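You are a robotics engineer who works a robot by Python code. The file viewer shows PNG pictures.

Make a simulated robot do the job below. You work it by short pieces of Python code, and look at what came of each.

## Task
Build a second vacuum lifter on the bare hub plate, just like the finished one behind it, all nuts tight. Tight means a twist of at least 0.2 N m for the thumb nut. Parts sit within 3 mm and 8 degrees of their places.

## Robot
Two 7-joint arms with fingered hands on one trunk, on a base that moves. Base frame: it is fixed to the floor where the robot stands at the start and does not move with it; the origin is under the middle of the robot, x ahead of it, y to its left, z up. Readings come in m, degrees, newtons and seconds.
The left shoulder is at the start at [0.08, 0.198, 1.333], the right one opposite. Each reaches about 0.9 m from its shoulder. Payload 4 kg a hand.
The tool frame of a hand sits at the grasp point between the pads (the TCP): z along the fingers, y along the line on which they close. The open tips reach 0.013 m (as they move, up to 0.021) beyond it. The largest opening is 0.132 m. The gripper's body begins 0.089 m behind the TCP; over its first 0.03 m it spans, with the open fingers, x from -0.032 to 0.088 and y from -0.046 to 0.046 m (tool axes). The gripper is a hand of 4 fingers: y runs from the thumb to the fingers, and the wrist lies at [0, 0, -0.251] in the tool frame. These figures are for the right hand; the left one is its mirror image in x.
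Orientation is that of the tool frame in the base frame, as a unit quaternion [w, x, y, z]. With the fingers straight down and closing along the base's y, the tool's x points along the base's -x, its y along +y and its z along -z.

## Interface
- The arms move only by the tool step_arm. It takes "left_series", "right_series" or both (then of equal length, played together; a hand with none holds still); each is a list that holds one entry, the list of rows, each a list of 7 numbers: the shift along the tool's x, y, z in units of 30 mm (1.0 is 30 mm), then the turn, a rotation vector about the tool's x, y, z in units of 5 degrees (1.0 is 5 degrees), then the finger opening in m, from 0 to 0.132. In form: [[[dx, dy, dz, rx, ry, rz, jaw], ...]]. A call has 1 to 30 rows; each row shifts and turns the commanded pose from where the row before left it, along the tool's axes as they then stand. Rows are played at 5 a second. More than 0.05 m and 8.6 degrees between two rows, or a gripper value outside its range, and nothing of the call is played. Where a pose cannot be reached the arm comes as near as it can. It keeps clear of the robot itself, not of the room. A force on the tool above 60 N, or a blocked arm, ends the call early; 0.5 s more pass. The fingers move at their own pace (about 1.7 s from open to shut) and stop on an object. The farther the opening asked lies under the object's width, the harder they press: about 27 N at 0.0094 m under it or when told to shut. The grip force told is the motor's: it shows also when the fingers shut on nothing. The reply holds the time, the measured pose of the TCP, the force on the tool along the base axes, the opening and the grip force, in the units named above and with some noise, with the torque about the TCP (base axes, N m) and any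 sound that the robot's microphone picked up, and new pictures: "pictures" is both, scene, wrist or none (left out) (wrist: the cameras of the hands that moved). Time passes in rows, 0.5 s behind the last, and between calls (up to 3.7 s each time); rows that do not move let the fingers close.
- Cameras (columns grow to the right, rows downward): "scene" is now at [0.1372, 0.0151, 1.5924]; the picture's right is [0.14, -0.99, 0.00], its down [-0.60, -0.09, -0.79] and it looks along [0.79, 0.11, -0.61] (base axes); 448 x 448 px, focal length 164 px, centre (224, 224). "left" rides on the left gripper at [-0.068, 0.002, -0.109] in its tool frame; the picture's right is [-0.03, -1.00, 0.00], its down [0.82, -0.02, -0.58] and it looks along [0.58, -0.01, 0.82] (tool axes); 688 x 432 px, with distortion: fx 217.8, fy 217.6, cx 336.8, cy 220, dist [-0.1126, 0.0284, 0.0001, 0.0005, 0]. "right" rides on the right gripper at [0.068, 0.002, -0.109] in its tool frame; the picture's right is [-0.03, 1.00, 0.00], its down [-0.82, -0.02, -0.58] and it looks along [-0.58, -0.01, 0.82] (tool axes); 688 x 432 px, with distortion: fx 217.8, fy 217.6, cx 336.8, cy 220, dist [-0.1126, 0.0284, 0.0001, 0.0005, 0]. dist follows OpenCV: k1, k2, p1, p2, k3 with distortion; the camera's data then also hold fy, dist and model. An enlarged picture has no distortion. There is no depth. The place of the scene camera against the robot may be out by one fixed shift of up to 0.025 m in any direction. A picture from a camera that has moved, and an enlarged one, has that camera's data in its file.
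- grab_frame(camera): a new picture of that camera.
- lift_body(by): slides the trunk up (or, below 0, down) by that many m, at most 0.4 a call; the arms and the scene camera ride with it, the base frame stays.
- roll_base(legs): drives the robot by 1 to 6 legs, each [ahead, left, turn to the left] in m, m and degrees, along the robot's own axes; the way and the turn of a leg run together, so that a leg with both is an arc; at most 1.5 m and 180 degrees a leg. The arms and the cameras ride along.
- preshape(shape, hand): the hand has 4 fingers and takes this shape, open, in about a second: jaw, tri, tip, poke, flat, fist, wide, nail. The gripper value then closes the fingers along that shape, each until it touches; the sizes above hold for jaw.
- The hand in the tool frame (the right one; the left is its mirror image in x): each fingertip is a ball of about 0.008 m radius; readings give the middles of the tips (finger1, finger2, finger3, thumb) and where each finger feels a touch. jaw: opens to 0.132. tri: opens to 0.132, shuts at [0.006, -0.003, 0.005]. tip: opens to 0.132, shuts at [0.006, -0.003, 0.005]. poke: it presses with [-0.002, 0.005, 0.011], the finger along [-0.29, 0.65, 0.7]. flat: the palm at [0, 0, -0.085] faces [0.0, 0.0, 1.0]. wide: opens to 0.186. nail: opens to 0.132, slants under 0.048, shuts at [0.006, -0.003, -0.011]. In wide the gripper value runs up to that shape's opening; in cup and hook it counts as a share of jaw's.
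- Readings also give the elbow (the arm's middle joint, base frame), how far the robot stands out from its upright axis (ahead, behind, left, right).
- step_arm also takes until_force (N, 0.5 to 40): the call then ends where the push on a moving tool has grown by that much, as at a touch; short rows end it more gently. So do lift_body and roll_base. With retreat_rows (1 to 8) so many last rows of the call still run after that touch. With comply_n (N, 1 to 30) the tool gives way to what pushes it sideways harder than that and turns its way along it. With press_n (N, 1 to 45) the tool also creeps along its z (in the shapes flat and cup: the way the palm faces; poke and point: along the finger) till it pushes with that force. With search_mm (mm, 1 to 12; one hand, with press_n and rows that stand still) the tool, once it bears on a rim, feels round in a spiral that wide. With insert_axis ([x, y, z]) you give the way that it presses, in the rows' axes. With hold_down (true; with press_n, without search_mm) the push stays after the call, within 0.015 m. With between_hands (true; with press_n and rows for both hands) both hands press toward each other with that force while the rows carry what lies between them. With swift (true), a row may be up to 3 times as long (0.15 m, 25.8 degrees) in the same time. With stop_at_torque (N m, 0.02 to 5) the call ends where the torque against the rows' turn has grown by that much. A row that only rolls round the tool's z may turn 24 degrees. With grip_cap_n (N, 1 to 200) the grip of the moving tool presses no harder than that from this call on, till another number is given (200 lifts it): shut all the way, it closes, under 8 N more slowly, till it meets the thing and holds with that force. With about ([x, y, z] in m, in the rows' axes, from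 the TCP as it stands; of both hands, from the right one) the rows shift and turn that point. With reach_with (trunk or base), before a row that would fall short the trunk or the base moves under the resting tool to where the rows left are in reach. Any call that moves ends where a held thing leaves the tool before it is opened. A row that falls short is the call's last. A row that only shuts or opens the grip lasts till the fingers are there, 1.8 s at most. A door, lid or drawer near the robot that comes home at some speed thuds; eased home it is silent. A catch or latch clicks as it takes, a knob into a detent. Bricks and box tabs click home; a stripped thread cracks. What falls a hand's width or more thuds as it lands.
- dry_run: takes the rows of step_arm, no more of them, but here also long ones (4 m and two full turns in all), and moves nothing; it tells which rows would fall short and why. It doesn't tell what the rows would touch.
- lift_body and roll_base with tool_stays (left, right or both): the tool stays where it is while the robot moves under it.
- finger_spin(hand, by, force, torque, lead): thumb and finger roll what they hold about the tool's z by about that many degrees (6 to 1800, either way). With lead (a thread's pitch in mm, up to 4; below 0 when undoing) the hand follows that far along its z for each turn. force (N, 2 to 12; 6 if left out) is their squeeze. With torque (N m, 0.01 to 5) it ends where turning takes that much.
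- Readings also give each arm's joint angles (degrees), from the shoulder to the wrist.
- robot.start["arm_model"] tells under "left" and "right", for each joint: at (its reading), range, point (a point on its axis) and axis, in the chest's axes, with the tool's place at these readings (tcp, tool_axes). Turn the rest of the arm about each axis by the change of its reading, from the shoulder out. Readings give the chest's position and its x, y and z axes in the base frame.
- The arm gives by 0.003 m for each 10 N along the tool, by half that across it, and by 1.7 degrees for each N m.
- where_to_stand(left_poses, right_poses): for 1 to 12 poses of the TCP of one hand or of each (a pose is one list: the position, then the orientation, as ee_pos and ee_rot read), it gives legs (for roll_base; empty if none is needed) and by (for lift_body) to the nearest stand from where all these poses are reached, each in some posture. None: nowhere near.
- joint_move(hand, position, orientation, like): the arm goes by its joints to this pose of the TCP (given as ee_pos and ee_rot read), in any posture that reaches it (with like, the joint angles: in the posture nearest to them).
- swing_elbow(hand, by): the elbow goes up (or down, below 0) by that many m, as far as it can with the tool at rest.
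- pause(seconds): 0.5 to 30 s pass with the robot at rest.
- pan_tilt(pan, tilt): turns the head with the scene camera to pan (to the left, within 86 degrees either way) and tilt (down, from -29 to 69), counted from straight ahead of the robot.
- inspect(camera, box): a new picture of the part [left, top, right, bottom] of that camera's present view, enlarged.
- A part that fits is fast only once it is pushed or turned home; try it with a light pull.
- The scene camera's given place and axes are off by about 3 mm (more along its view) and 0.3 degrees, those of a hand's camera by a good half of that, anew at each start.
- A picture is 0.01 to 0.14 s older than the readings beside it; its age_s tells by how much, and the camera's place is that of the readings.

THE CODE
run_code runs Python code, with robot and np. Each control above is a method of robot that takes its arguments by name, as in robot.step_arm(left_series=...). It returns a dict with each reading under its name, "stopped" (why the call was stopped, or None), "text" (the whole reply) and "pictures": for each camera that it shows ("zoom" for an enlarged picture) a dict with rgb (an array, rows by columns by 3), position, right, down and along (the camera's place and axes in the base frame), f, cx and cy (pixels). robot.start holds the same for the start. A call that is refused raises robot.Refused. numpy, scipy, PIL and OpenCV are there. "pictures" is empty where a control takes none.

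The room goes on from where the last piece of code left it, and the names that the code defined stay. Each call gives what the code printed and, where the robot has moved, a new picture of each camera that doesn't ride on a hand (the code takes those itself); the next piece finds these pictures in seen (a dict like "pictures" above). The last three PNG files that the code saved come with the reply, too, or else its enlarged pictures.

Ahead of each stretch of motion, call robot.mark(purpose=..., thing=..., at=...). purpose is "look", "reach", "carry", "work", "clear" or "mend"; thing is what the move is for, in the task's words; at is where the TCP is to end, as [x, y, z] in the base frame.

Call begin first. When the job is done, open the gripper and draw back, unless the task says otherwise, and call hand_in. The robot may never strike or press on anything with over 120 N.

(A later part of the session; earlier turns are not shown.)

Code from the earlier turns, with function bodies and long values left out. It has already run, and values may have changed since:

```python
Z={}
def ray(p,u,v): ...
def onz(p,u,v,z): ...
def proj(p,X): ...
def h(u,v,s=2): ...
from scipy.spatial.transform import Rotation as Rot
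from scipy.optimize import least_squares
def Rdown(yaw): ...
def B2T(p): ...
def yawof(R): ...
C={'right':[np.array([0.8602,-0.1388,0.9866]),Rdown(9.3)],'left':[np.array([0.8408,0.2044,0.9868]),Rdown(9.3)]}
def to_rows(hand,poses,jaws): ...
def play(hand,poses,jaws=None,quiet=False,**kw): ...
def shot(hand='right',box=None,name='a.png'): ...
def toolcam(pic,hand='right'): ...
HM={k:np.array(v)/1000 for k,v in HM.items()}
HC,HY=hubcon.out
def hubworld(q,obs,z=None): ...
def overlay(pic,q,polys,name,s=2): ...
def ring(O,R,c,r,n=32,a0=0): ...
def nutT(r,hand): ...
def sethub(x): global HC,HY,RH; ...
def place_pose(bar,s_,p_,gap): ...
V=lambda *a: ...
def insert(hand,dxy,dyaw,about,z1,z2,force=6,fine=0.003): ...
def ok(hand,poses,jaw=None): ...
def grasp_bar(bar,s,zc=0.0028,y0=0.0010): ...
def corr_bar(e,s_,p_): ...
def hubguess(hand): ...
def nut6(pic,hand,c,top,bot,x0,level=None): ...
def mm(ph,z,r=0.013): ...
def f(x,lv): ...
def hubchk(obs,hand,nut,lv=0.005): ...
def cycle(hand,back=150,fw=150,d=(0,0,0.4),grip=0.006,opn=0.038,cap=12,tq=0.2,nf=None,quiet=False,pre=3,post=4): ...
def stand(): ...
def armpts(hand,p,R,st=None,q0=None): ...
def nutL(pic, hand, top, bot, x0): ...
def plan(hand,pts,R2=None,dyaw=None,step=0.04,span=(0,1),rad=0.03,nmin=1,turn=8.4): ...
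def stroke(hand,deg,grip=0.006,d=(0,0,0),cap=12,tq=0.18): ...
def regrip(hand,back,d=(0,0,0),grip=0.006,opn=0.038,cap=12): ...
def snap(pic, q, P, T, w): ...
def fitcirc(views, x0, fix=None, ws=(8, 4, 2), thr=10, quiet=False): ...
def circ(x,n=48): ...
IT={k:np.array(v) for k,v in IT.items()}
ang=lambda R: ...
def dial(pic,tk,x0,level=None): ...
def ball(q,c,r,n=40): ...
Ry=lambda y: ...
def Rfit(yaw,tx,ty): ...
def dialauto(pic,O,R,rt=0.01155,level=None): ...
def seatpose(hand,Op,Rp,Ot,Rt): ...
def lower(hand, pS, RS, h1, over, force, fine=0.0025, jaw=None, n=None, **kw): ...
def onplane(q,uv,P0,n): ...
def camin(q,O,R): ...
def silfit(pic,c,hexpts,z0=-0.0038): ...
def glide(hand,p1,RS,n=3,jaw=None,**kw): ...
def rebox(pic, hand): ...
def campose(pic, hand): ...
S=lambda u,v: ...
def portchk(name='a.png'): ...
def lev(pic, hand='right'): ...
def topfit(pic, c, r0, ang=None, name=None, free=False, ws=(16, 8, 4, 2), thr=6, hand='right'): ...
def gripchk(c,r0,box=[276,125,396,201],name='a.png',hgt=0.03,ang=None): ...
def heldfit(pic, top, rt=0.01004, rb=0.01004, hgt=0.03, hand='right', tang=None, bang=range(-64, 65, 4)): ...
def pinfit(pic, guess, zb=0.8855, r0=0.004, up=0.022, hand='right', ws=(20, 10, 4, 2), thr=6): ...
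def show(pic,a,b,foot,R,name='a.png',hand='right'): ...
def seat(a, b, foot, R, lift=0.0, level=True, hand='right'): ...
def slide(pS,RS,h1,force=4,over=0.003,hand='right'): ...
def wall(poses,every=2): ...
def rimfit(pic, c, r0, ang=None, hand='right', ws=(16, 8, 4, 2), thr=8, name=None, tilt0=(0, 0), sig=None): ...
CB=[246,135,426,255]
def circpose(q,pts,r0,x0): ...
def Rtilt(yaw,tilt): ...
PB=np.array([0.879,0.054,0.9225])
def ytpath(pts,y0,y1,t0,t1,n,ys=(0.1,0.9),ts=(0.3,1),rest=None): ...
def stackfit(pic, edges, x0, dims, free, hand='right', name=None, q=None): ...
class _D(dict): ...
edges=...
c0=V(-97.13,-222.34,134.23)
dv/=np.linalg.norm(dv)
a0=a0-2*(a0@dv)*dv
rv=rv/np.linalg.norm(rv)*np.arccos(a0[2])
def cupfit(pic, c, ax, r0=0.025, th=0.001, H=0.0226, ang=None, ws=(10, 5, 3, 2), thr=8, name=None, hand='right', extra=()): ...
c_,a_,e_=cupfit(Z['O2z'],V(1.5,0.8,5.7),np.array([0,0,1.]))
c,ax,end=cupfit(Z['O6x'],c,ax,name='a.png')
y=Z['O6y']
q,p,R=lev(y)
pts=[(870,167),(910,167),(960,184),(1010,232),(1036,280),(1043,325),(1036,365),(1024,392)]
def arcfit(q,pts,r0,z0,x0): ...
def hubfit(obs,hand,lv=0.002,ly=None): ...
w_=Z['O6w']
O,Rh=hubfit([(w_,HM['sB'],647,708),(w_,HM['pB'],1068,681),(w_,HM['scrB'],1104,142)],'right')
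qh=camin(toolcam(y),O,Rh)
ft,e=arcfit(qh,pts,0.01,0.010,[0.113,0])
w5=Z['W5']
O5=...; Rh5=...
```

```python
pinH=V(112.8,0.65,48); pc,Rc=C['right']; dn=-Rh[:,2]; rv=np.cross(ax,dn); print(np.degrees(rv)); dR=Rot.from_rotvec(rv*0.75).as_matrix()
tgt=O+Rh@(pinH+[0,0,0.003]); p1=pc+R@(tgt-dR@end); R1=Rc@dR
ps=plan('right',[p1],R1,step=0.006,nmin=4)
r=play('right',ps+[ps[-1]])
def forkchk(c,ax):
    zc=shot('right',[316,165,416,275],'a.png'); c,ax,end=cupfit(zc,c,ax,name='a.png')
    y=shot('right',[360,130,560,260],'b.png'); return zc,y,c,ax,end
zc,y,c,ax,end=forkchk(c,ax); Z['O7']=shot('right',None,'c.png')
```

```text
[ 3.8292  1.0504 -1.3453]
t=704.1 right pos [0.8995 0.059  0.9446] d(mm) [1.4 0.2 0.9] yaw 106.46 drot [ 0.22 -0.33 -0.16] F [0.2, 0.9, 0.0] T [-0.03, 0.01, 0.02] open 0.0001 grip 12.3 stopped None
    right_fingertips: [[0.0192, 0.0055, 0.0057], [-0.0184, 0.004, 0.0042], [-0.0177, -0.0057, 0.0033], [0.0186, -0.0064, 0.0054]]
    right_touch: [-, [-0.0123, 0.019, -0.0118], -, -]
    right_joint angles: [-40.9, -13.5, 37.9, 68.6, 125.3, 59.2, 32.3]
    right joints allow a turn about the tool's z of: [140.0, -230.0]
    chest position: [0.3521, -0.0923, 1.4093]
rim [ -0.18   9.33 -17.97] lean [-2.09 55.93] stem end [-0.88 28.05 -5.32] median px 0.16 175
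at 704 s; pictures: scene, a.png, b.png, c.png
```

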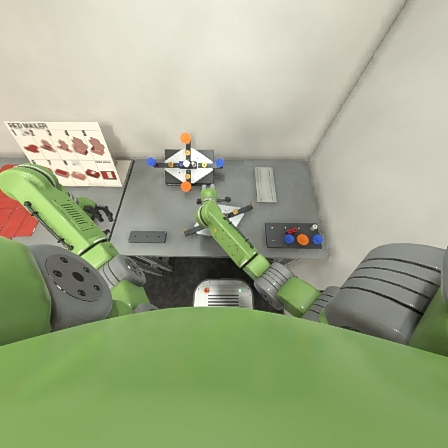

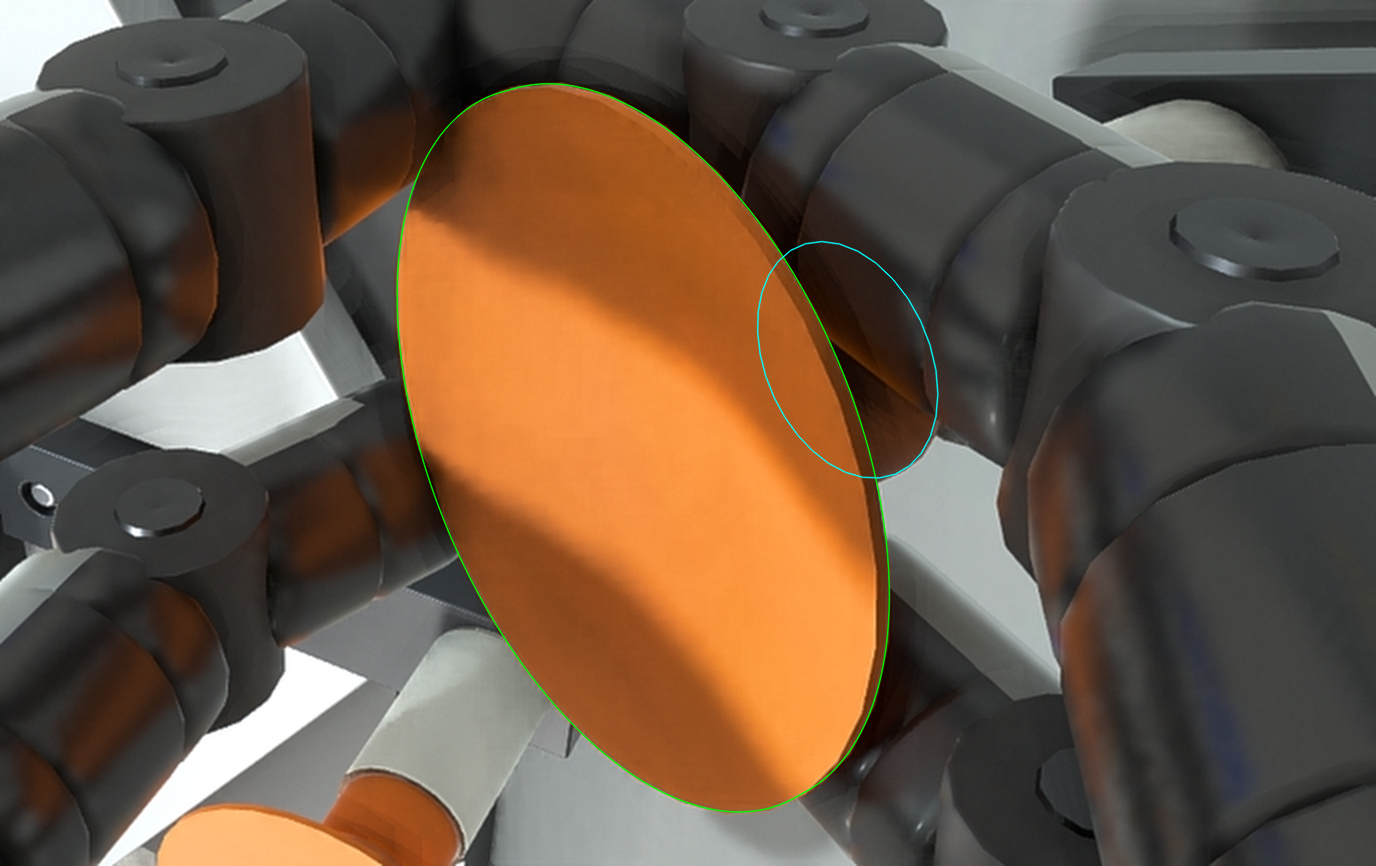

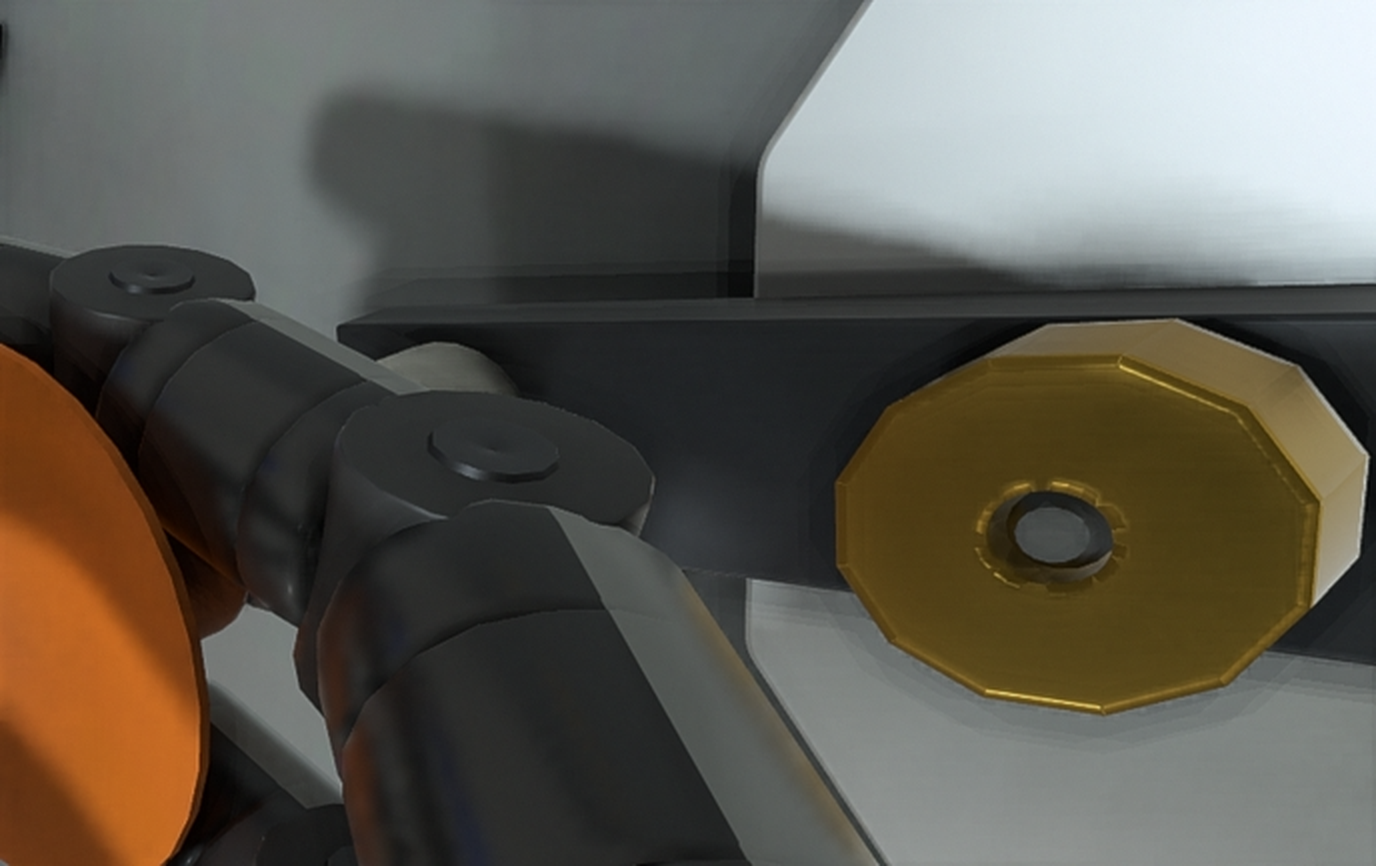

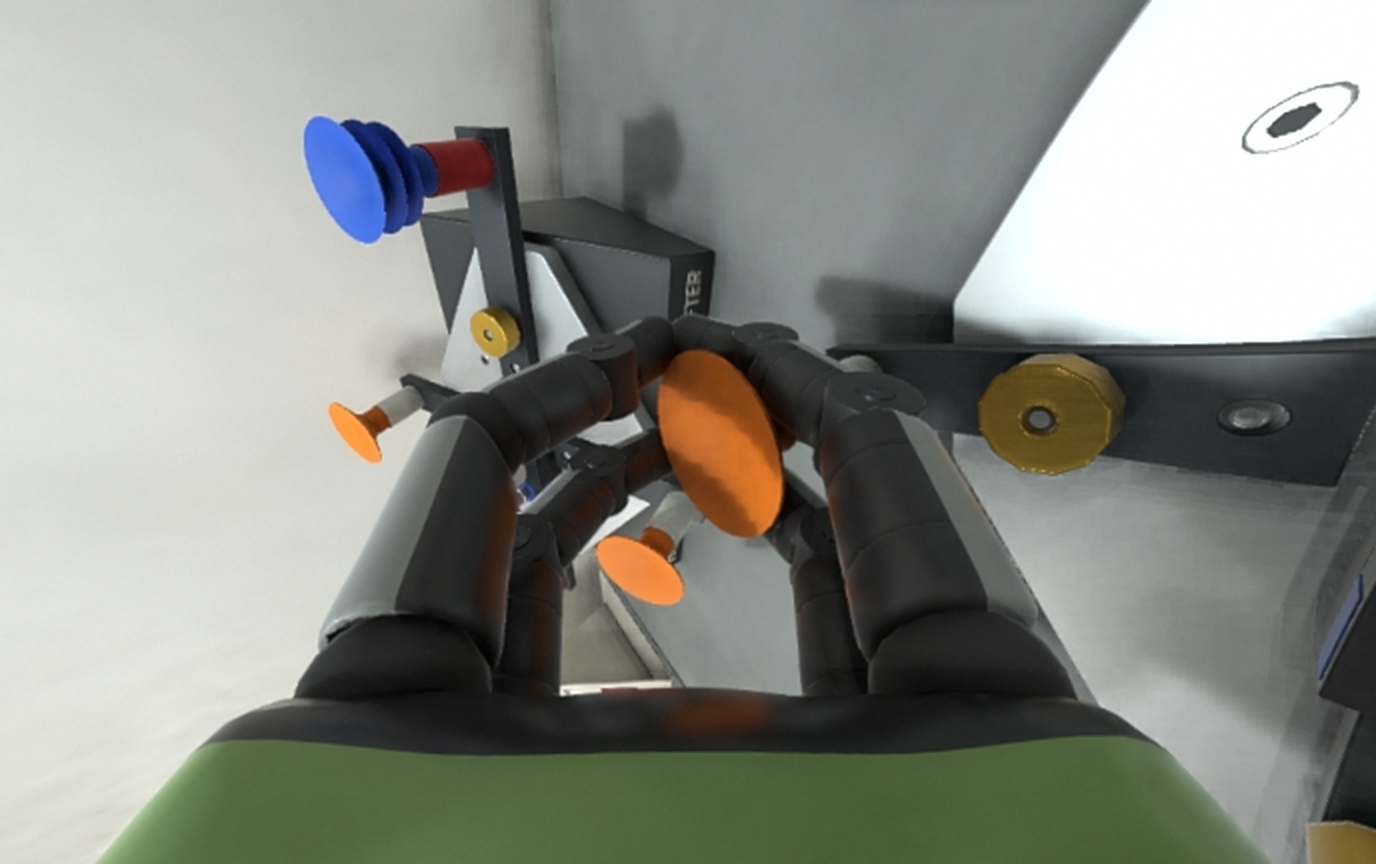

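```python
o7=Z['O7']; O,Rh=hubfit([(y,HM['sB'],1052,534),(o7,HM['sB'],1040,419),(o7,HM['pB'],1246,416),(o7,HM['scrB'],1294,119)],'right')
ft,e=arcfit(camin(toolcam(zc),O,Rh),[(1165,102),(1188,100),(1220,105),(1255,124),(1275,145),(1285,163)],0.01,0.010,[0.113,0])
print('spacer foot',ft*1000,e,'stem end in hub',Rh.T@(end-O)*1000,'axis',Rh.T@ax)
```

```text
hub world [ 0.7851 -0.0107  0.8749] yaw,tilt [33.32 -0.01 -0.02] rms 0.48
spacer foot [112.6927   0.4296  10.    ] 0.14421536616541358 stem end in hub [113.5635   0.2026  49.7665] axis [-0.0051  0.0145 -0.9999]
at 704 s; pictures: none, as the robot has not moved
```

```python
p,R=campose(zc,'right'); pc,Rc=C['right']; pS=pc+R@(O+Rh@V(112.8,0.6,40)-end); print((pS-pc)*1000)
ps=[(pS+[0,0,dz],Rc) for dz in (0.0095,0.009,0.0075,0.006,0.004,0.002,0.0,-0.001,-0.001)]
r=play('right',ps,until_force=3)
zc,y,c2,ax2,end2=forkchk(c,ax); Z['O8']=shot('right',None,'c.png')
```

```text
[-0.8535 -0.0885 -9.7667]
t=706.3 right pos [0.8984 0.0594 0.9324] d(mm) [ 1.2  0.7 -0.6] yaw 106.46 drot [ 0.22 -0.33 -0.16] F [0.6, 0.8, -0.3] T [-0.03, -0.01, 0.03] open 0.0001 grip 5.3 stopped None
    right_fingertips: [[0.0183, 0.0051, 0.0063], [-0.0186, 0.0047, 0.0052], [-0.0179, -0.0068, 0.0046], [0.0186, -0.0064, 0.0054]]
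    right_joint angles: [-41.0, -12.8, 36.4, 67.6, 124.7, 57.7, 34.4]
    right joints allow a turn about the tool's z of: [140.0, -230.0]
    chest position: [0.3521, -0.0922, 1.4093]
rim [ -0.35   8.58 -18.75] lean [-1.37 55.2 ] stem end [-0.81 27.13 -5.86] median px 0.17 177
at 706 s; pictures: scene, a.png, b.png, c.png
```

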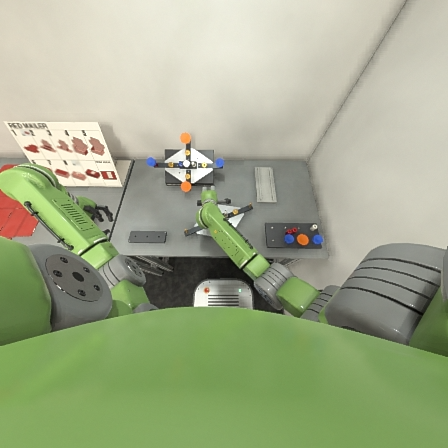

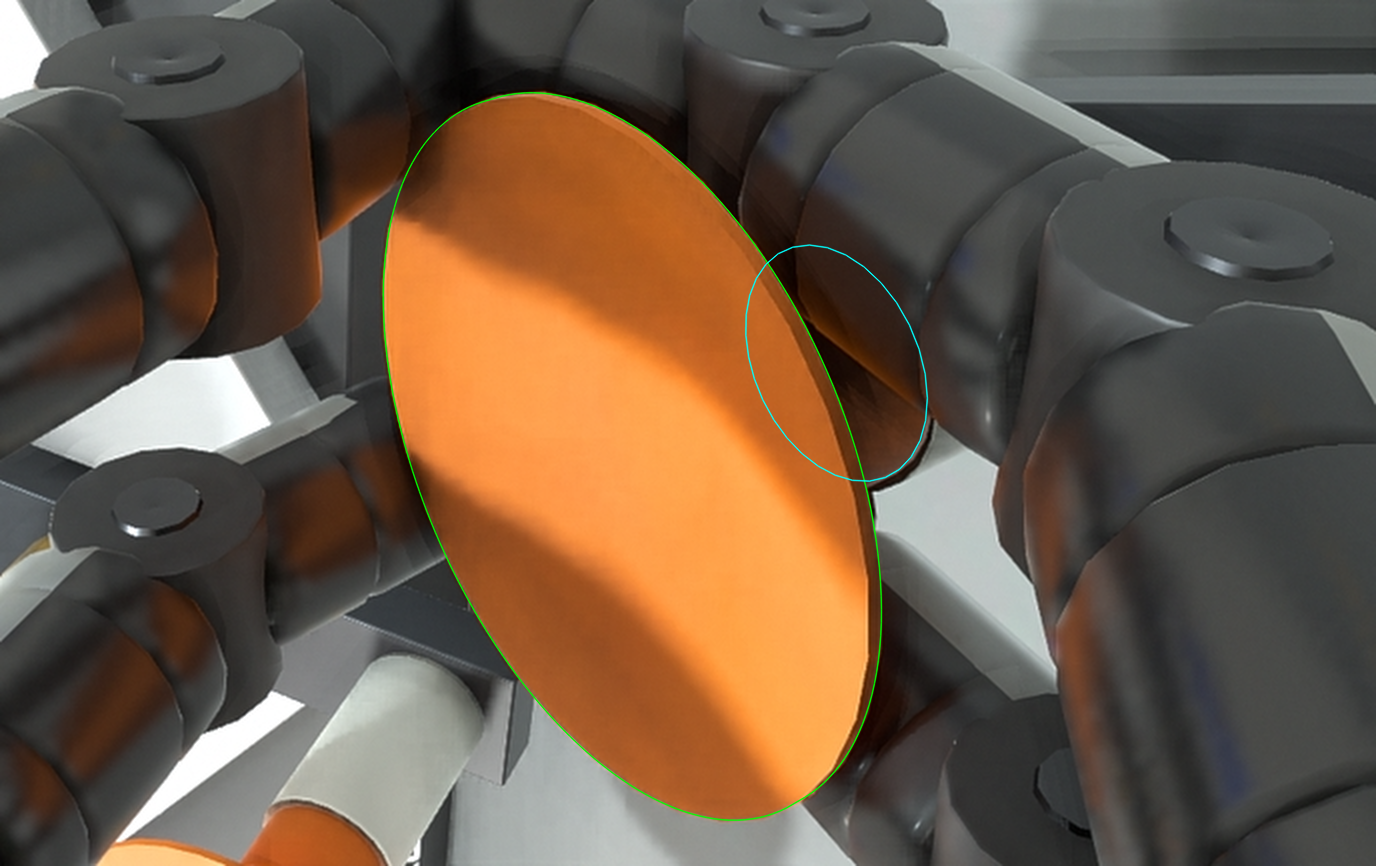

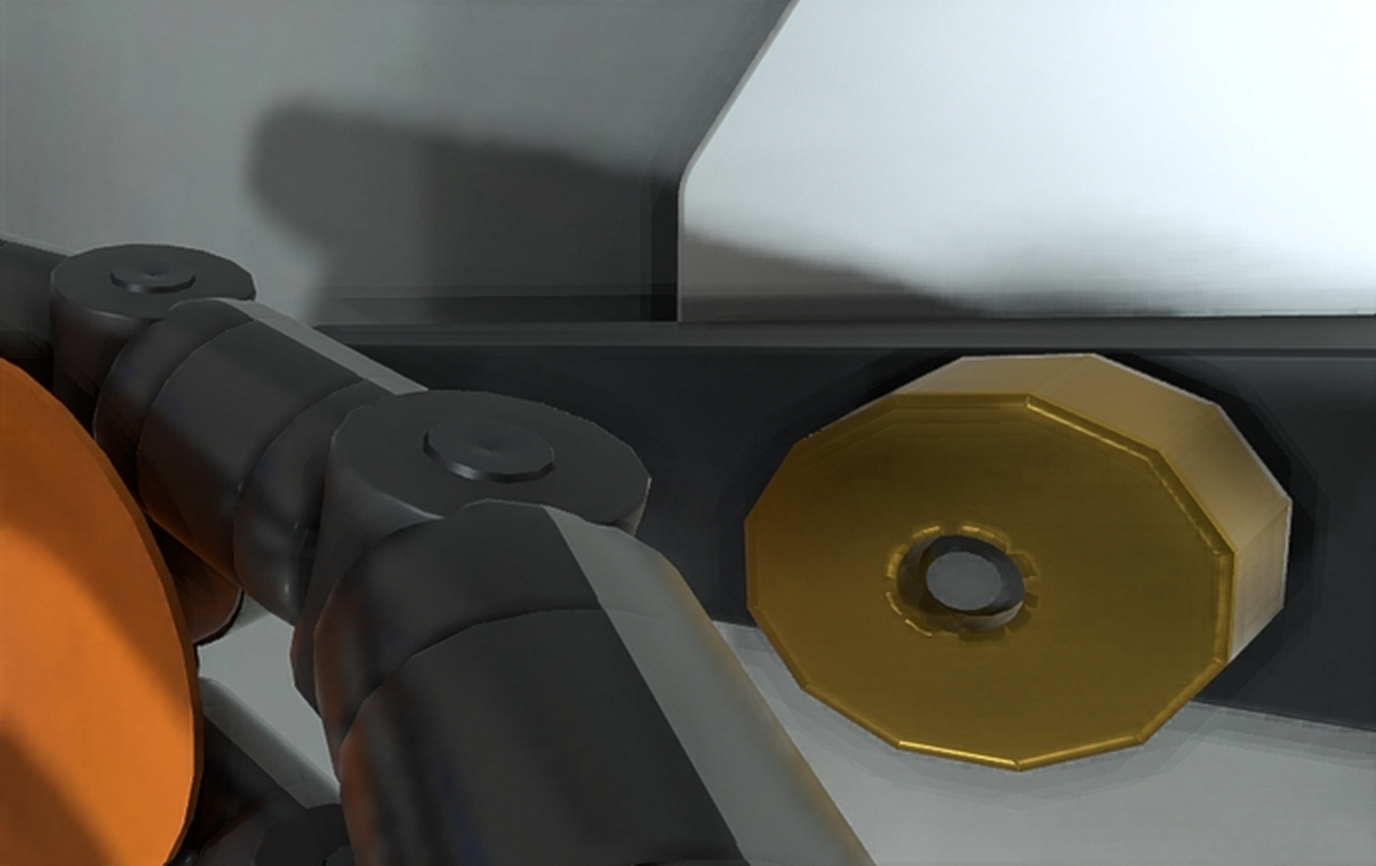

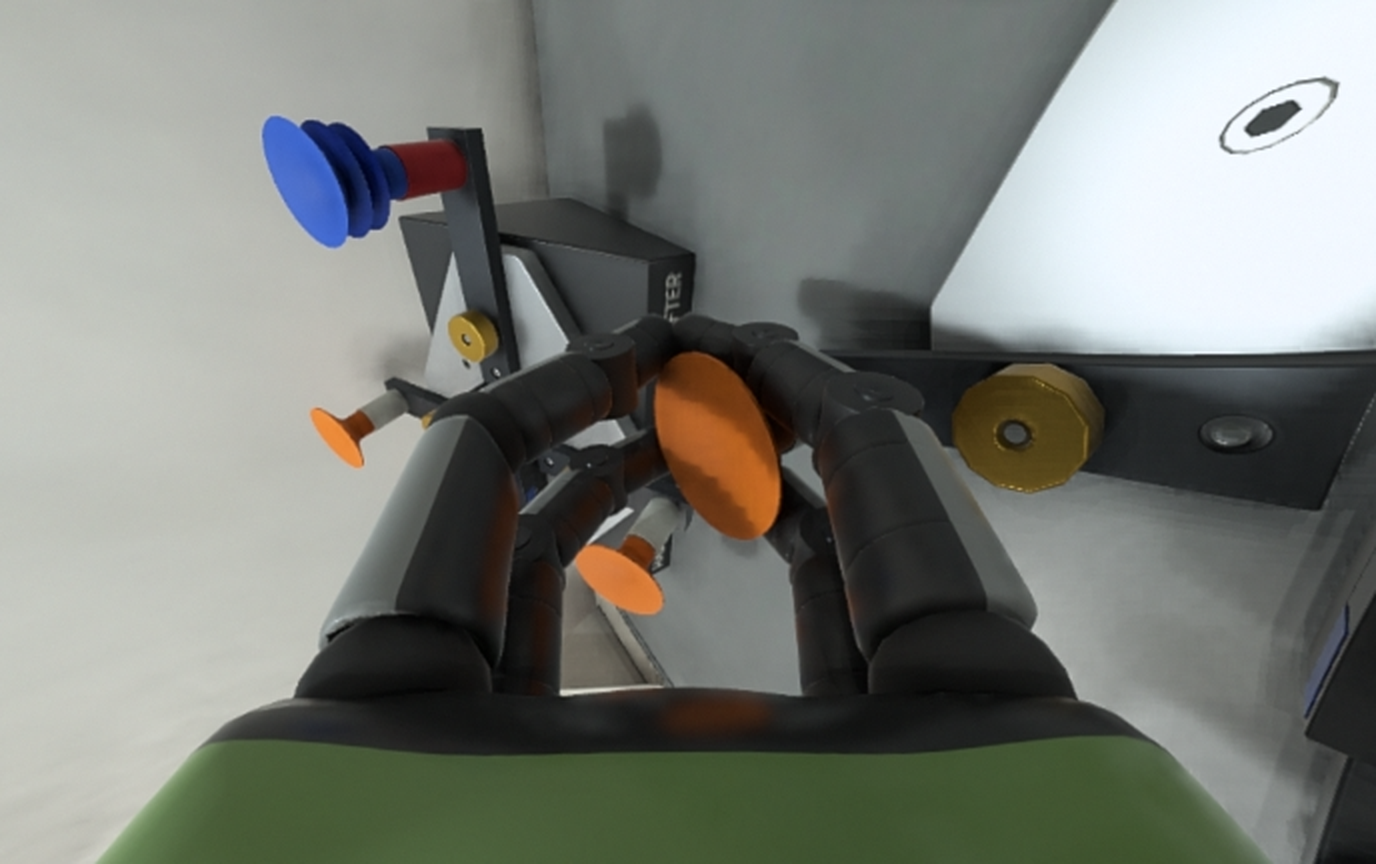

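```python
def atx(pic,u,v,x0):
    q=toolcam(pic); d=ray(q,*h(u,v)); d=d[1] if isinstance(d,tuple) else d; return q['position']+d*(x0-q['position'][0])/d[0]
for nm,pic,pp in [('J0',Z['O8'],[(766,331),(873,391),(602,345)]),('J36',Z['W3'],[(852,333),(960,400),(522,350)]),('J50',Z['O1'],[(872,336),(980,405),(503,350)])]:
    print(nm,[(atx(pic,u,v,x0)*1000).round(1) for (u,v),x0 in zip(pp,(0.0275,0.030,0.0275))])
o8=Z['O8']; O,Rh=hubfit([(y,HM['sB'],964,580),(o8,HM['sB'],1015,433),(o8,HM['pB'],1226,435),(o8,HM['scrB'],1272,119)],'right')
print('stem end in hub',Rh.T@(end2-O)*1000,'axis',Rh.T@ax2)
```

```text
J0 [array([27.5, 22.7, -9. ]), array([ 30. ,  35. , -43.6]), array([ 27.5, -15.7, -15.4])]
J36 [array([ 27.5,  43.1, -10.7]), array([ 30. ,  49.1, -47. ]), array([ 27.5, -34. , -16.7])]
J50 [array([ 27.5,  47.3, -12.6]), array([ 30. ,  51.7, -48.7]), array([ 27.5, -38.7, -16.2])]
hub world [ 0.7839 -0.0093  0.8757] yaw,tilt [33.05 -0.01 -0.02] rms 0.51
stem end in hub [112.6783   0.6557  39.5425] axis [ 0.0013  0.0013 -1.    ]
at 706 s; pictures: none, as the robot has not moved
```

```python
def fingers(p,R,J):
    out=[]
    for sx in(-1,1):
        for sy in(-1,1):
            yt=8+J*500 if J>0.002 else 6
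            K=np.array([[18*sx,sy*yt,5,8],[18*sx,sy*(yt+15),-11.5,9],[18*sx,sy*(35+360*J),-45,12],[18*sx,sy*32,-90,12]])/1000
            for a_,b_ in zip(K[:-1],K[1:]):
                for t in np.linspace(0,1,9): k=a_+(b_-a_)*t; out.append(np.r_[p+R@k[:3],k[3]])
    return np.array(out)
def rev(c,prof,n=48):
    # points on a turned part: prof = [(radius, height)], from c
    pr=np.vstack([np.linspace(a_,b_,6) for a_,b_ in zip(prof[:-1],prof[1:])])/1000; t=np.arange(n)*2*np.pi/n
    return (np.array(c)+np.stack([np.outer(pr[:,0],np.cos(t)),np.outer(pr[:,0],np.sin(t)),np.outer(pr[:,1],np.ones(n))],-1)).reshape(-1,3)
def gap(F,P): return round(float((np.linalg.norm(F[:,None,:3]-P[None],axis=2)-F[:,3:4]).min()*1000),1)
OR=[(9,-22.6),(9,-11.9),(13,-7),(25,-1),(25,0),(8,-5)]; SP=[(10,-30),(10,0),(4,0)]; BL=[(9,-33),(9,-22),(18,-17),(14,-13),(19,-10),(14,-6),(20,0),(8,-5)]
pm,Rm_=campose(zc,'right'); pc,Rc=C['right']; rim=pc+Rm_@c2; Hw=pc+Rm_@O; RHw=Rm_@Rh; yw=106.46
fw=np.array([np.cos(np.radians(yw-90)),np.sin(np.radians(yw-90)),0]); print(np.degrees(Rot.from_matrix(Rtilt(yw,55).T@Rc).as_rotvec()))
cupP=rev(rim,OR); spP=rev(rim-[0,0,0.0226],SP); hubP=np.vstack([rev(Hw,[(15.5,22),(15.5,47),(0,47)]),rev(Hw+RHw@V(58,0,0),[(15,10),(15,22),(0,22)]),rev(Hw+RHw@V(0,33.3,0),[(8,22),(8,42),(0,42)]),rev(Hw+RHw@V(0,-33.3,0),[(8,22),(8,54),(0,54)])])
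keys=[(17,11.8,55,0.010),(9,12.3,54.5,0.020),(-2,13,52,0.028),(-13,13.5,47,0.032),(-24,13.5,40,0.034),(-34,11,32,0.034),(-39,1,24,0.032),(-37,-14,16,0.028),(-25,-24,8,0.014),(-12,-23,2,0.0),(-6,-16,0,0.0)]
rest=Rot.from_matrix(Rtilt(yw,55).T@Rc).as_rotvec(); ps=[]; js=[]
print('now',gap(fingers(pc,Rc,0),cupP),gap(fingers(pc,Rc,0),spP),gap(fingers(pc,Rc,0),hubP))
for f_,d_,tl,J in keys:
    R_=Rtilt(yw,tl)@Rot.from_rotvec(rest*tl/55).as_matrix(); tipy=V(c2[0]*1000,8+J*500 if J>0.002 else 6,5); p_=rim+fw*f_/1000-[0,0,d_/1000]-R_@tipy
    ps.append((p_,R_)); js.append(J); F=fingers(p_,R_,J); print(f_,d_,tl,J,'cup',gap(F,cupP),'spacer',gap(F,spP),'hub',gap(F,hubP),(p_*1000).round(1))
rows=np.array(to_rows('right',ps,js)); print(np.linalg.norm(rows[:,:3],axis=1).max()*30,np.linalg.norm(rows[:,3:6],axis=1).max()*5); print(ok('right',ps))
```

```text
[-0.1443  1.956  -0.1904]
now -1.9 1.9 21.9
17 11.8 55 0.01 cup -2.0 spacer 2.6 hub 23.3 [897.1  59.6 938.3]
9 12.3 54.5 0.02 cup -0.8 spacer 3.2 hub 22.0 [892.3  58.2 941.8]
-2 13 52 0.028 cup -0.5 spacer 4.0 hub 19.7 [884.9  56.  944. ]
-13 13.5 47 0.032 cup 1.9 spacer 6.6 hub 18.4 [877.3  53.8 944. ]
-24 13.5 40 0.034 cup 5.3 spacer 13.5 hub 20.1 [869.8  51.5 943. ]
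-34 11 32 0.034 cup 8.0 spacer 22.4 hub 21.7 [862.8  49.4 943. ]
-39 1 24 0.032 cup 9.7 spacer 31.1 hub 31.4 [859.2  48.3 949.9]
-37 -14 16 0.028 cup 13.1 spacer 39.8 hub 46.3 [861.1  48.8 961.4]
-25 -24 8 0.014 cup 16.6 spacer 42.9 hub 57.4 [867.2  50.6 967.6]
-12 -23 2 0.0 cup 15.2 spacer 38.6 hub 60.0 [871.7  51.9 964.8]
-6 -16 0 0.0 cup 9.0 spacer 31.6 hub 56.3 [877.6  53.6 957.6]
11.697903103518128 7.984120517553958
True
at 706 s; pictures: scene
```

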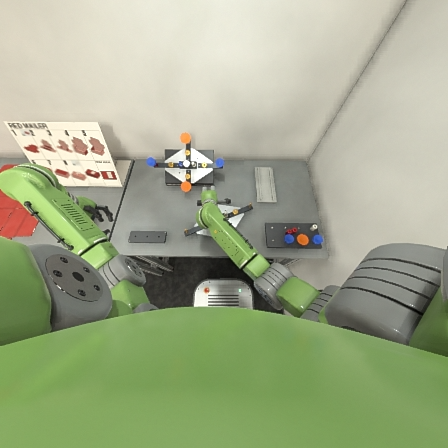

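```python
robot.mark(purpose='mend',thing='orange flat cup: fingers out from under it',at=[float(x) for x in ps[-1][0]])
ps2=[(p_-[0,0,0.001 if i<5 else 0],R_) for i,(p_,R_) in enumerate(ps)]
r=play('right',ps2[:6],js[:6],until_force=5)
if not r['stopped']: r=play('right',ps2[6:]+[ps2[-1]],js[6:]+[0.0])
Z['O9']=shot('right',None,'b.png'); z=Z['O9z']=shot('right',CB,'a.png')
```

```text
t=708.5 right pos [0.866  0.05   0.9423] d(mm) [ 3.2  0.6 -0.7] yaw 106.49 drot [-0.15 -0.2  -0.23] F [0.2, -0.7, -0.3] T [0.03, 0.0, -0.01] open 0.0325 grip 0.1 stopped None
    right_fingertips: [[0.0174, 0.0249, 0.0062], [-0.0171, 0.0255, 0.0051], [-0.0192, -0.0246, 0.0049], [0.0178, -0.0252, 0.0048]]
    right_joint angles: [-37.7, -12.3, 49.1, 64.4, 136.6, 88.2, 5.7]
    right joints allow a turn about the tool's z of: [170.0, -190.0]
    chest position: [0.3518, -0.0929, 1.4097]
t=710.1 right pos [0.8784 0.0546 0.9568] d(mm) [ 0.8  1.  -0.8] yaw 106.26 drot [-0.14 -0.18 -0.2 ] F [-0.8, 0.0, 0.3] T [0.0, 0.01, -0.02] open 0.0002 grip 0.8 stopped None
    right_fingertips: [[0.0184, 0.0068, 0.007], [-0.0177, 0.0057, 0.0056], [-0.0176, -0.009, 0.0045], [0.018, -0.0053, 0.006]]
    right_joint angles: [-29.2, 19.5, 44.0, 34.2, 138.7, 120.5, -19.0]
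    right joints allow a turn about the tool's z of: [200.0, -160.0]
    chest position: [0.3531, -0.0938, 1.404]
at 711 s; pictures: scene, b.png, a.png
```

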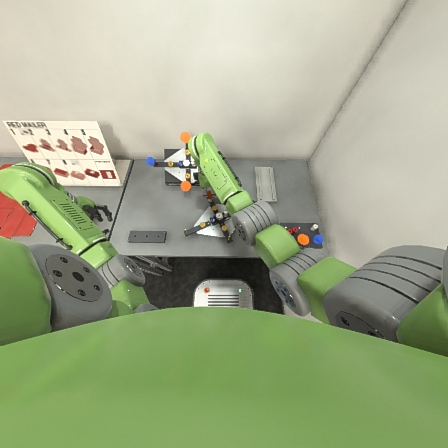

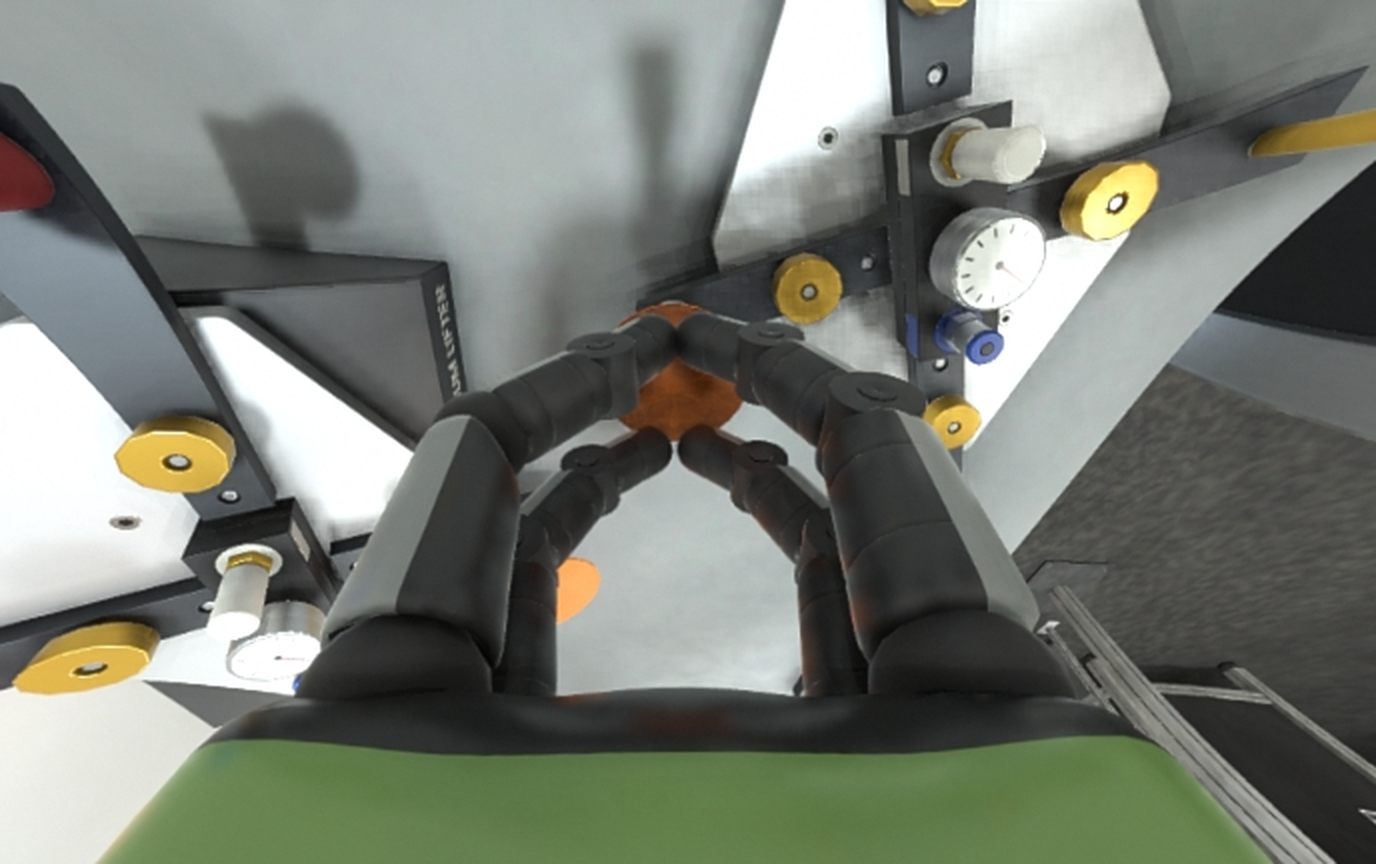

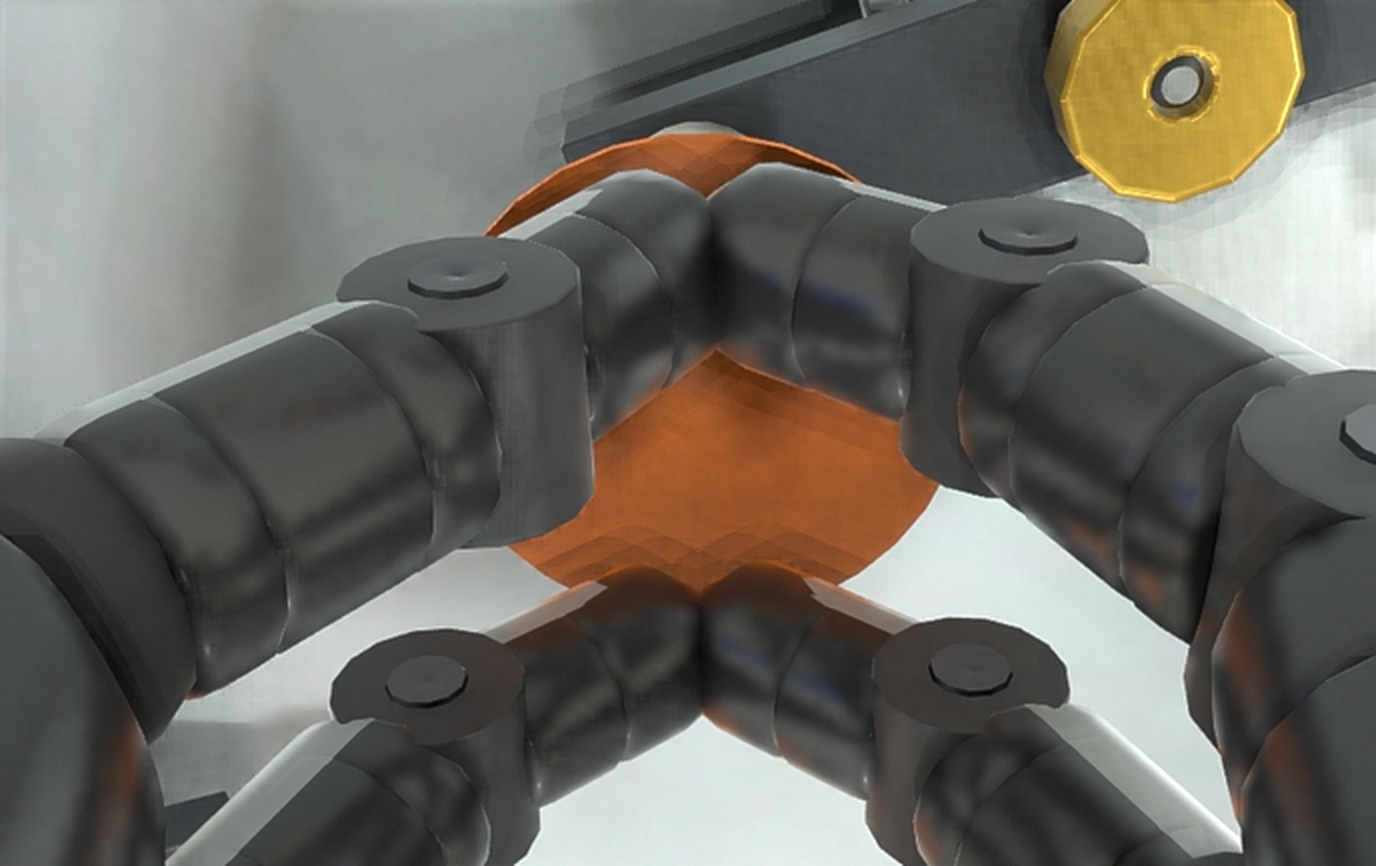

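```python
pc,Rc=C['right']; robot.mark(purpose='work',thing='orange flat cup: press it home on its pin',at=[float(pc[0]),float(pc[1]),0.948])
ps=[(pc-[0,0,dz/1000],Rc) for dz in (3,5.5,7.5,9,10.5,12,13.5,15,16.5,18,18)]
r=play('right',ps,until_force=15)
```

```text
t=713.2 right pos [0.8796 0.0543 0.9522] d(mm) [ 2.   0.7 12.6] yaw 106.26 drot [-0.21 -0.28 -0.2 ] F [0.3, 0.4, 2.5] T [-0.05, -0.04, 0.02] open 0.0002 grip 11.6 stopped stopped in row 8 (right hand): the force on the tool changed by as much as was asked; the commanded pose now lies on the row's line, as far along as the tool got
    right_fingertips: [[0.0181, 0.0064, 0.0064], [-0.0185, 0.0042, 0.005], [-0.0178, -0.006, 0.0044], [0.0178, -0.0036, 0.0043]]
    right_joint angles: [-29.2, 20.0, 42.9, 34.1, 139.1, 119.6, -18.5]
    right joints allow a turn about the tool's z of: [200.0, -160.0]
    chest position: [0.3535, -0.0932, 1.4048]
    heard: snap
    stopped in row 8 (right hand): the force on the tool changed by as much as was asked; the commanded pose now lies on the row's line, as far along as the tool got
at 713 s; pictures: scene
```

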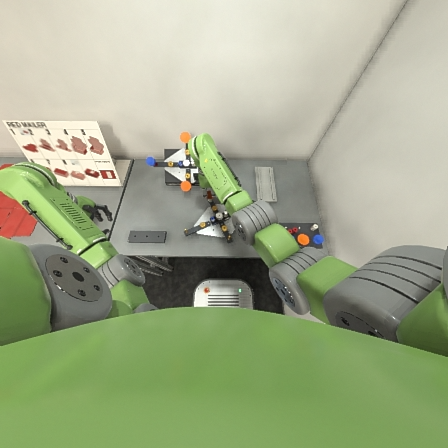

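```python
C['right']=[np.r_[pc[:2],0.9522],Rc]
def part(k): return rev(IT[k][:3],{'w':SP,'r':SP,'o':OR,'b':BL}[k[0]])
def wallgap(p,R,J):
    F=fingers(p,R,J); body=[np.r_[p+R@V(*v[:3]),v[3]/1000] for v in[(0,0,-110,46),(0,0,-150,50),(0,0,-200,52),(0,0,-251,55),(72,0,-115,24)]]
    F=np.vstack([F,body]); return round(min(B2T(f[:3])[1]-f[3] for f in F)*1000+616,1)
def tryg(k,others,J,px,zt,yaws,tilt=None):
    P=np.vstack([part(o) for o in others]) if others else None; out=[]
    for yw in yaws:
        R=Rdown(yw)@(np.eye(3) if tilt is None else Rot.from_rotvec(np.radians(tilt)).as_matrix()); p=IT[k][:3]-[0,0,(5-zt)/1000]-R@V(px,0,5)
        out.append((yw,None if P is None else min(gap(fingers(p,R,J),P),gap(fingers(p,R,0 if px else J),P)),wallgap(p,R,J)))
    print(k,px,out)
tryg('r2',['r1','b1','o2','w2','b2'],0.03,-18,-2.2,range(90,151,10))
tryg('r2',['r1','b1','o2','w2','b2'],0.03,18,-2.2,range(-90,-29,10))
tryg('b1',['r1','o2','w2','b2'],0.04,0,0,range(-90,91,15))
tryg('r1',['o2','w2','b2'],0.03,18,-2.2,range(-90,181,30))
tryg('b2',['o2','w2'],0.04,0,0,range(-120,-49,10))
tryg('w2',['o2'],0.03,-18,-2.2,range(-120,-49,10)); tryg('w2',['o2'],0.03,18,-2.2,range(-120,-49,10))
```

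```text
r2 -18 [(90, -4.7, np.float64(32.9)), (100, -6.2, np.float64(32.0)), (110, -4.5, np.float64(33.8)), (120, -2.1, np.float64(38.4)), (130, -2.9, np.float64(45.4)), (140, -3.0, np.float64(54.8)), (150, -2.1, np.float64(66.2))]
r2 18 [(-90, -4.7, np.float64(73.2)), (-80, -6.2, np.float64(73.0)), (-70, -4.5, np.float64(73.4)), (-60, -2.1, np.float64(74.3)), (-50, -2.9, np.float64(75.7)), (-40, -3.0, np.float64(76.6)), (-30, -2.1, np.float64(75.7))]
b1 0 [(-90, -0.9, np.float64(122.9)), (-75, -7.7, np.float64(122.9)), (-60, -5.6, np.float64(122.9)), (-45, -7.5, np.float64(121.9)), (-30, 0.1, np.float64(116.0)), (-15, 0.9, np.float64(113.4)), (0, 4.3, np.float64(114.4)), (15, 4.8, np.float64(114.7)), (30, -2.6, np.float64(113.3)), (45, -7.7, np.float64(110.9)), (60, -6.5, np.float64(97.4)), (75, -6.6, np.float64(87.8)), (90, -0.9, np.float64(82.7))]
r1 18 [(-90, -6.6, np.float64(98.4)), (-60, -3.1, np.float64(99.5)), (-30, 6.4, np.float64(101.0)), (0, 9.7, np.float64(108.7)), (30, 22.8, np.float64(116.7)), (60, 34.1, np.float64(104.9)), (90, 29.1, np.float64(93.8)), (120, 14.8, np.float64(97.1)), (150, 6.4, np.float64(113.8)), (180, 3.1, np.float64(113.9))]
b2 0 [(-120, 3.0, np.float64(-7.2)), (-110, 4.9, np.float64(-5.5)), (-100, 5.4, np.float64(-5.5)), (-90, 8.4, np.float64(-5.5)), (-80, 11.8, np.float64(-5.5)), (-70, 7.3, np.float64(-5.5)), (-60, 5.0, np.float64(-5.5)), (-50, 5.2, np.float64(-5.5))]
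w2 -18 [(-120, 22.3, np.float64(8.9)), (-110, 19.0, np.float64(10.6)), (-100, 14.2, np.float64(11.9)), (-90, 11.2, np.float64(12.6)), (-80, 10.0, np.float64(12.8)), (-70, 11.0, np.float64(12.4)), (-60, 13.9, np.float64(11.5)), (-50, 18.0, np.float64(10.1))]
w2 18 [(-120, 22.3, np.float64(-19.4)), (-110, 24.4, np.float64(-21.1)), (-100, 28.0, np.float64(-22.3)), (-90, 32.7, np.float64(-23.0)), (-80, 38.3, np.float64(-23.2)), (-70, 44.0, np.float64(-22.9)), (-60, 49.4, np.float64(-22.0)), (-50, 53.9, np.float64(-20.5))]
at 713 s; pictures: none, as the robot has not moved
```

```python
def tryg2(k,others,J,px,dep,yaws,tilt=(0,0,0)):
    Ps={o:part(o) for o in others}; res=[]
    for yw in yaws:
        R=Rdown(yw)@Rot.from_rotvec(np.radians(tilt)).as_matrix(); p=IT[k][:3]-[0,0,dep/1000]-R@V(px,0,5); F=fingers(p,R,J); F0=fingers(p,R,0)
        F0=F0[(R.T@(F0[:,:3]-p).T)[0]*px<0] if px else F
        g={o:min(gap(F,P),gap(F0,P)) for o,P in Ps.items()}; o=min(g,key=g.get); res.append((g[o],yw,o,float(wallgap(p,R,J))))
    print(k,J,px,dep,tilt,sorted(res,reverse=True)[:6])
for dep in (4,7):
    tryg2('r2',['r1','b1','o2','w2'],0.028,18,dep,range(-180,180,6))
    tryg2('r1',['r2','b1','o2'],0.028,18,dep,range(-180,180,6))
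```

```text
r2 0.028 18 4 (0, 0, 0) [(1.8, -24, 'o2', 76.6), (1.1, -18, 'r1', 77.6), (0.9, -30, 'o2', 76.3), (0.8, -60, 'o2', 74.3), (0.5, -66, 'o2', 73.7), (0.0, -36, 'o2', 76.6)]
r1 0.028 18 4 (0, 0, 0) [(-0.1, -18, 'r2', 102.9), (-1.1, -12, 'r2', 104.5), (-1.7, -24, 'r2', 101.9), (-3.5, -6, 'r2', 106.7), (-3.7, -30, 'r2', 101.6), (-5.6, -36, 'r2', 101.8)]
r2 0.028 18 7 (0, 0, 0) [(1.0, -18, 'r1', 77.6), (-0.0, -24, 'o2', 76.6), (-1.2, -30, 'o2', 76.3), (-1.2, -60, 'o2', 74.3), (-1.3, -12, 'r1', 79.2), (-1.3, -66, 'o2', 73.7)]
r1 0.028 18 7 (0, 0, 0) [(-0.3, -18, 'r2', 102.9), (-1.3, -12, 'r2', 104.5), (-2.5, -24, 'r2', 101.9), (-3.6, -6, 'r2', 106.7), (-4.4, -30, 'r2', 101.6), (-5.8, -36, 'r2', 101.8)]
at 713 s; pictures: none, as the robot has not moved
```

```python
for tl in (12,18):
    for dep in (5,7):
        R_=Rdown(100)@Rot.from_rotvec(np.radians([0,tl,0])).as_matrix(); print('near pair raised by',(R_@V(36,0,0))[2]*1000)
        tryg2('r2',['r1','b1','o2','w2'],0.030,-18,dep,range(70,150,4),tilt=(0,tl,0))
```

```text
near pair raised by 7.484820869439335
r2 0.03 -18 5 (0, 12, 0) [(2.5, 98, 'b1', 58.9), (2.1, 106, 'o2', 59.5), (2.1, 102, 'o2', 59.0), (1.8, 110, 'o2', 60.2), (0.7, 114, 'o2', 61.2), (0.6, 94, 'b1', 59.1)]
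near pair raised by 7.484820869439335
r2 0.03 -18 7 (0, 12, 0) [(0.9, 98, 'o2', 58.9), (0.7, 110, 'o2', 60.2), (0.1, 106, 'o2', 59.5), (0.1, 102, 'o2', 59.0), (-0.3, 114, 'o2', 61.2), (-0.5, 94, 'b1', 59.1)]
near pair raised by 11.124611797498106
r2 0.03 -18 5 (0, 18, 0) [(3.2, 102, 'b1', 73.6), (3.0, 106, 'o2', 73.9), (2.0, 110, 'o2', 74.5), (1.1, 98, 'b1', 73.5), (0.8, 114, 'o2', 75.3), (-0.1, 118, 'o2', 76.3)]
near pair raised by 11.124611797498106
r2 0.03 -18 7 (0, 18, 0) [(2.4, 102, 'b1', 73.6), (2.2, 106, 'o2', 73.9), (0.9, 110, 'o2', 74.5), (0.2, 98, 'b1', 73.5), (-0.2, 114, 'o2', 75.3), (-1.2, 118, 'o2', 76.3)]
at 713 s; pictures: none, as the robot has not moved
```

```python
Rg=Rdown(102)@Rot.from_euler('y',16,degrees=True).as_matrix(); FAR=V(-17.7,1.0,4.8); NEAR=V(17.9,1.25,4.8)
pg=IT['r2'][:3]-[0,0,0.005]-Rg@FAR; ph=pg+[0,0,0.028]; p0=C['right'][0].copy()
robot.mark(purpose='reach',thing='red spacer',at=[float(x) for x in pg])
ps=plan('right',[p0+[0,0,0.025],np.r_[ph[:2],0.97],ph],Rg,step=0.045,span=(0.1,0.9),rad=0.02); print(len(ps),ok('right',ps)); wall(ps,4)
r=play('right',ps+[ps[-1]],[0.0,0.01,0.02]+[0.03]*(len(ps)-2))
Z['R1']=shot('right',None,'b.png'); z=shot('right',[266,160,406,250],'a.png'); w,t,r_=topfit(z,IT['r2'][:3],0.01,name='a.png',ws=(16,8,4,2))
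```

```text
13 True
joints to wall [np.float64(0.276), np.float64(0.262), np.float64(0.269), np.float64(0.18), np.float64(0.18)] last [[ 0.463 -0.276  1.505]
 [ 0.463 -0.276  1.405]
 [ 0.345 -0.263  1.286]
 [ 0.462 -0.276  1.16 ]
 [ 0.564 -0.287  1.142]
 [ 0.767 -0.309  1.178]
 [ 0.771 -0.328  1.111]] [ 16. -45.  76.  69. 126. 116. -59.]
t=717.2 right pos [ 0.7982 -0.2984  0.9727] d(mm) [16.7 78.3 35.8] yaw 102.61 drot [2.4  0.38 0.61] F [-0.2, -0.3, 0.4] T [-0.01, 0.0, 0.02] open 0.0293 grip 0.1 stopped stopped in row 12 (right hand): the arm was blocked (arm near the robot's body); the commanded pose is now the measured one
    right_fingertips: [[0.0184, 0.0224, 0.006], [-0.0173, 0.0231, 0.0056], [-0.0184, -0.0224, 0.0061], [0.0178, -0.0234, 0.0049]]
    right_joint angles: [3.0, -39.8, 78.1, 71.7, 113.9, 137.5, -62.9]
    right joints allow a turn about the tool's z of: [260.0, -120.0]
    chest position: [0.3524, -0.094, 1.3858]
    stops so far: 1
    stopped in row 12 (right hand): the arm was blocked (arm near the robot's body); the commanded pose is now the measured one
world [ 0.7773 -0.3616  0.9044] tool [40.47 36.14 80.79] r 10.0
at 717 s; pictures: scene, b.png, a.png
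```

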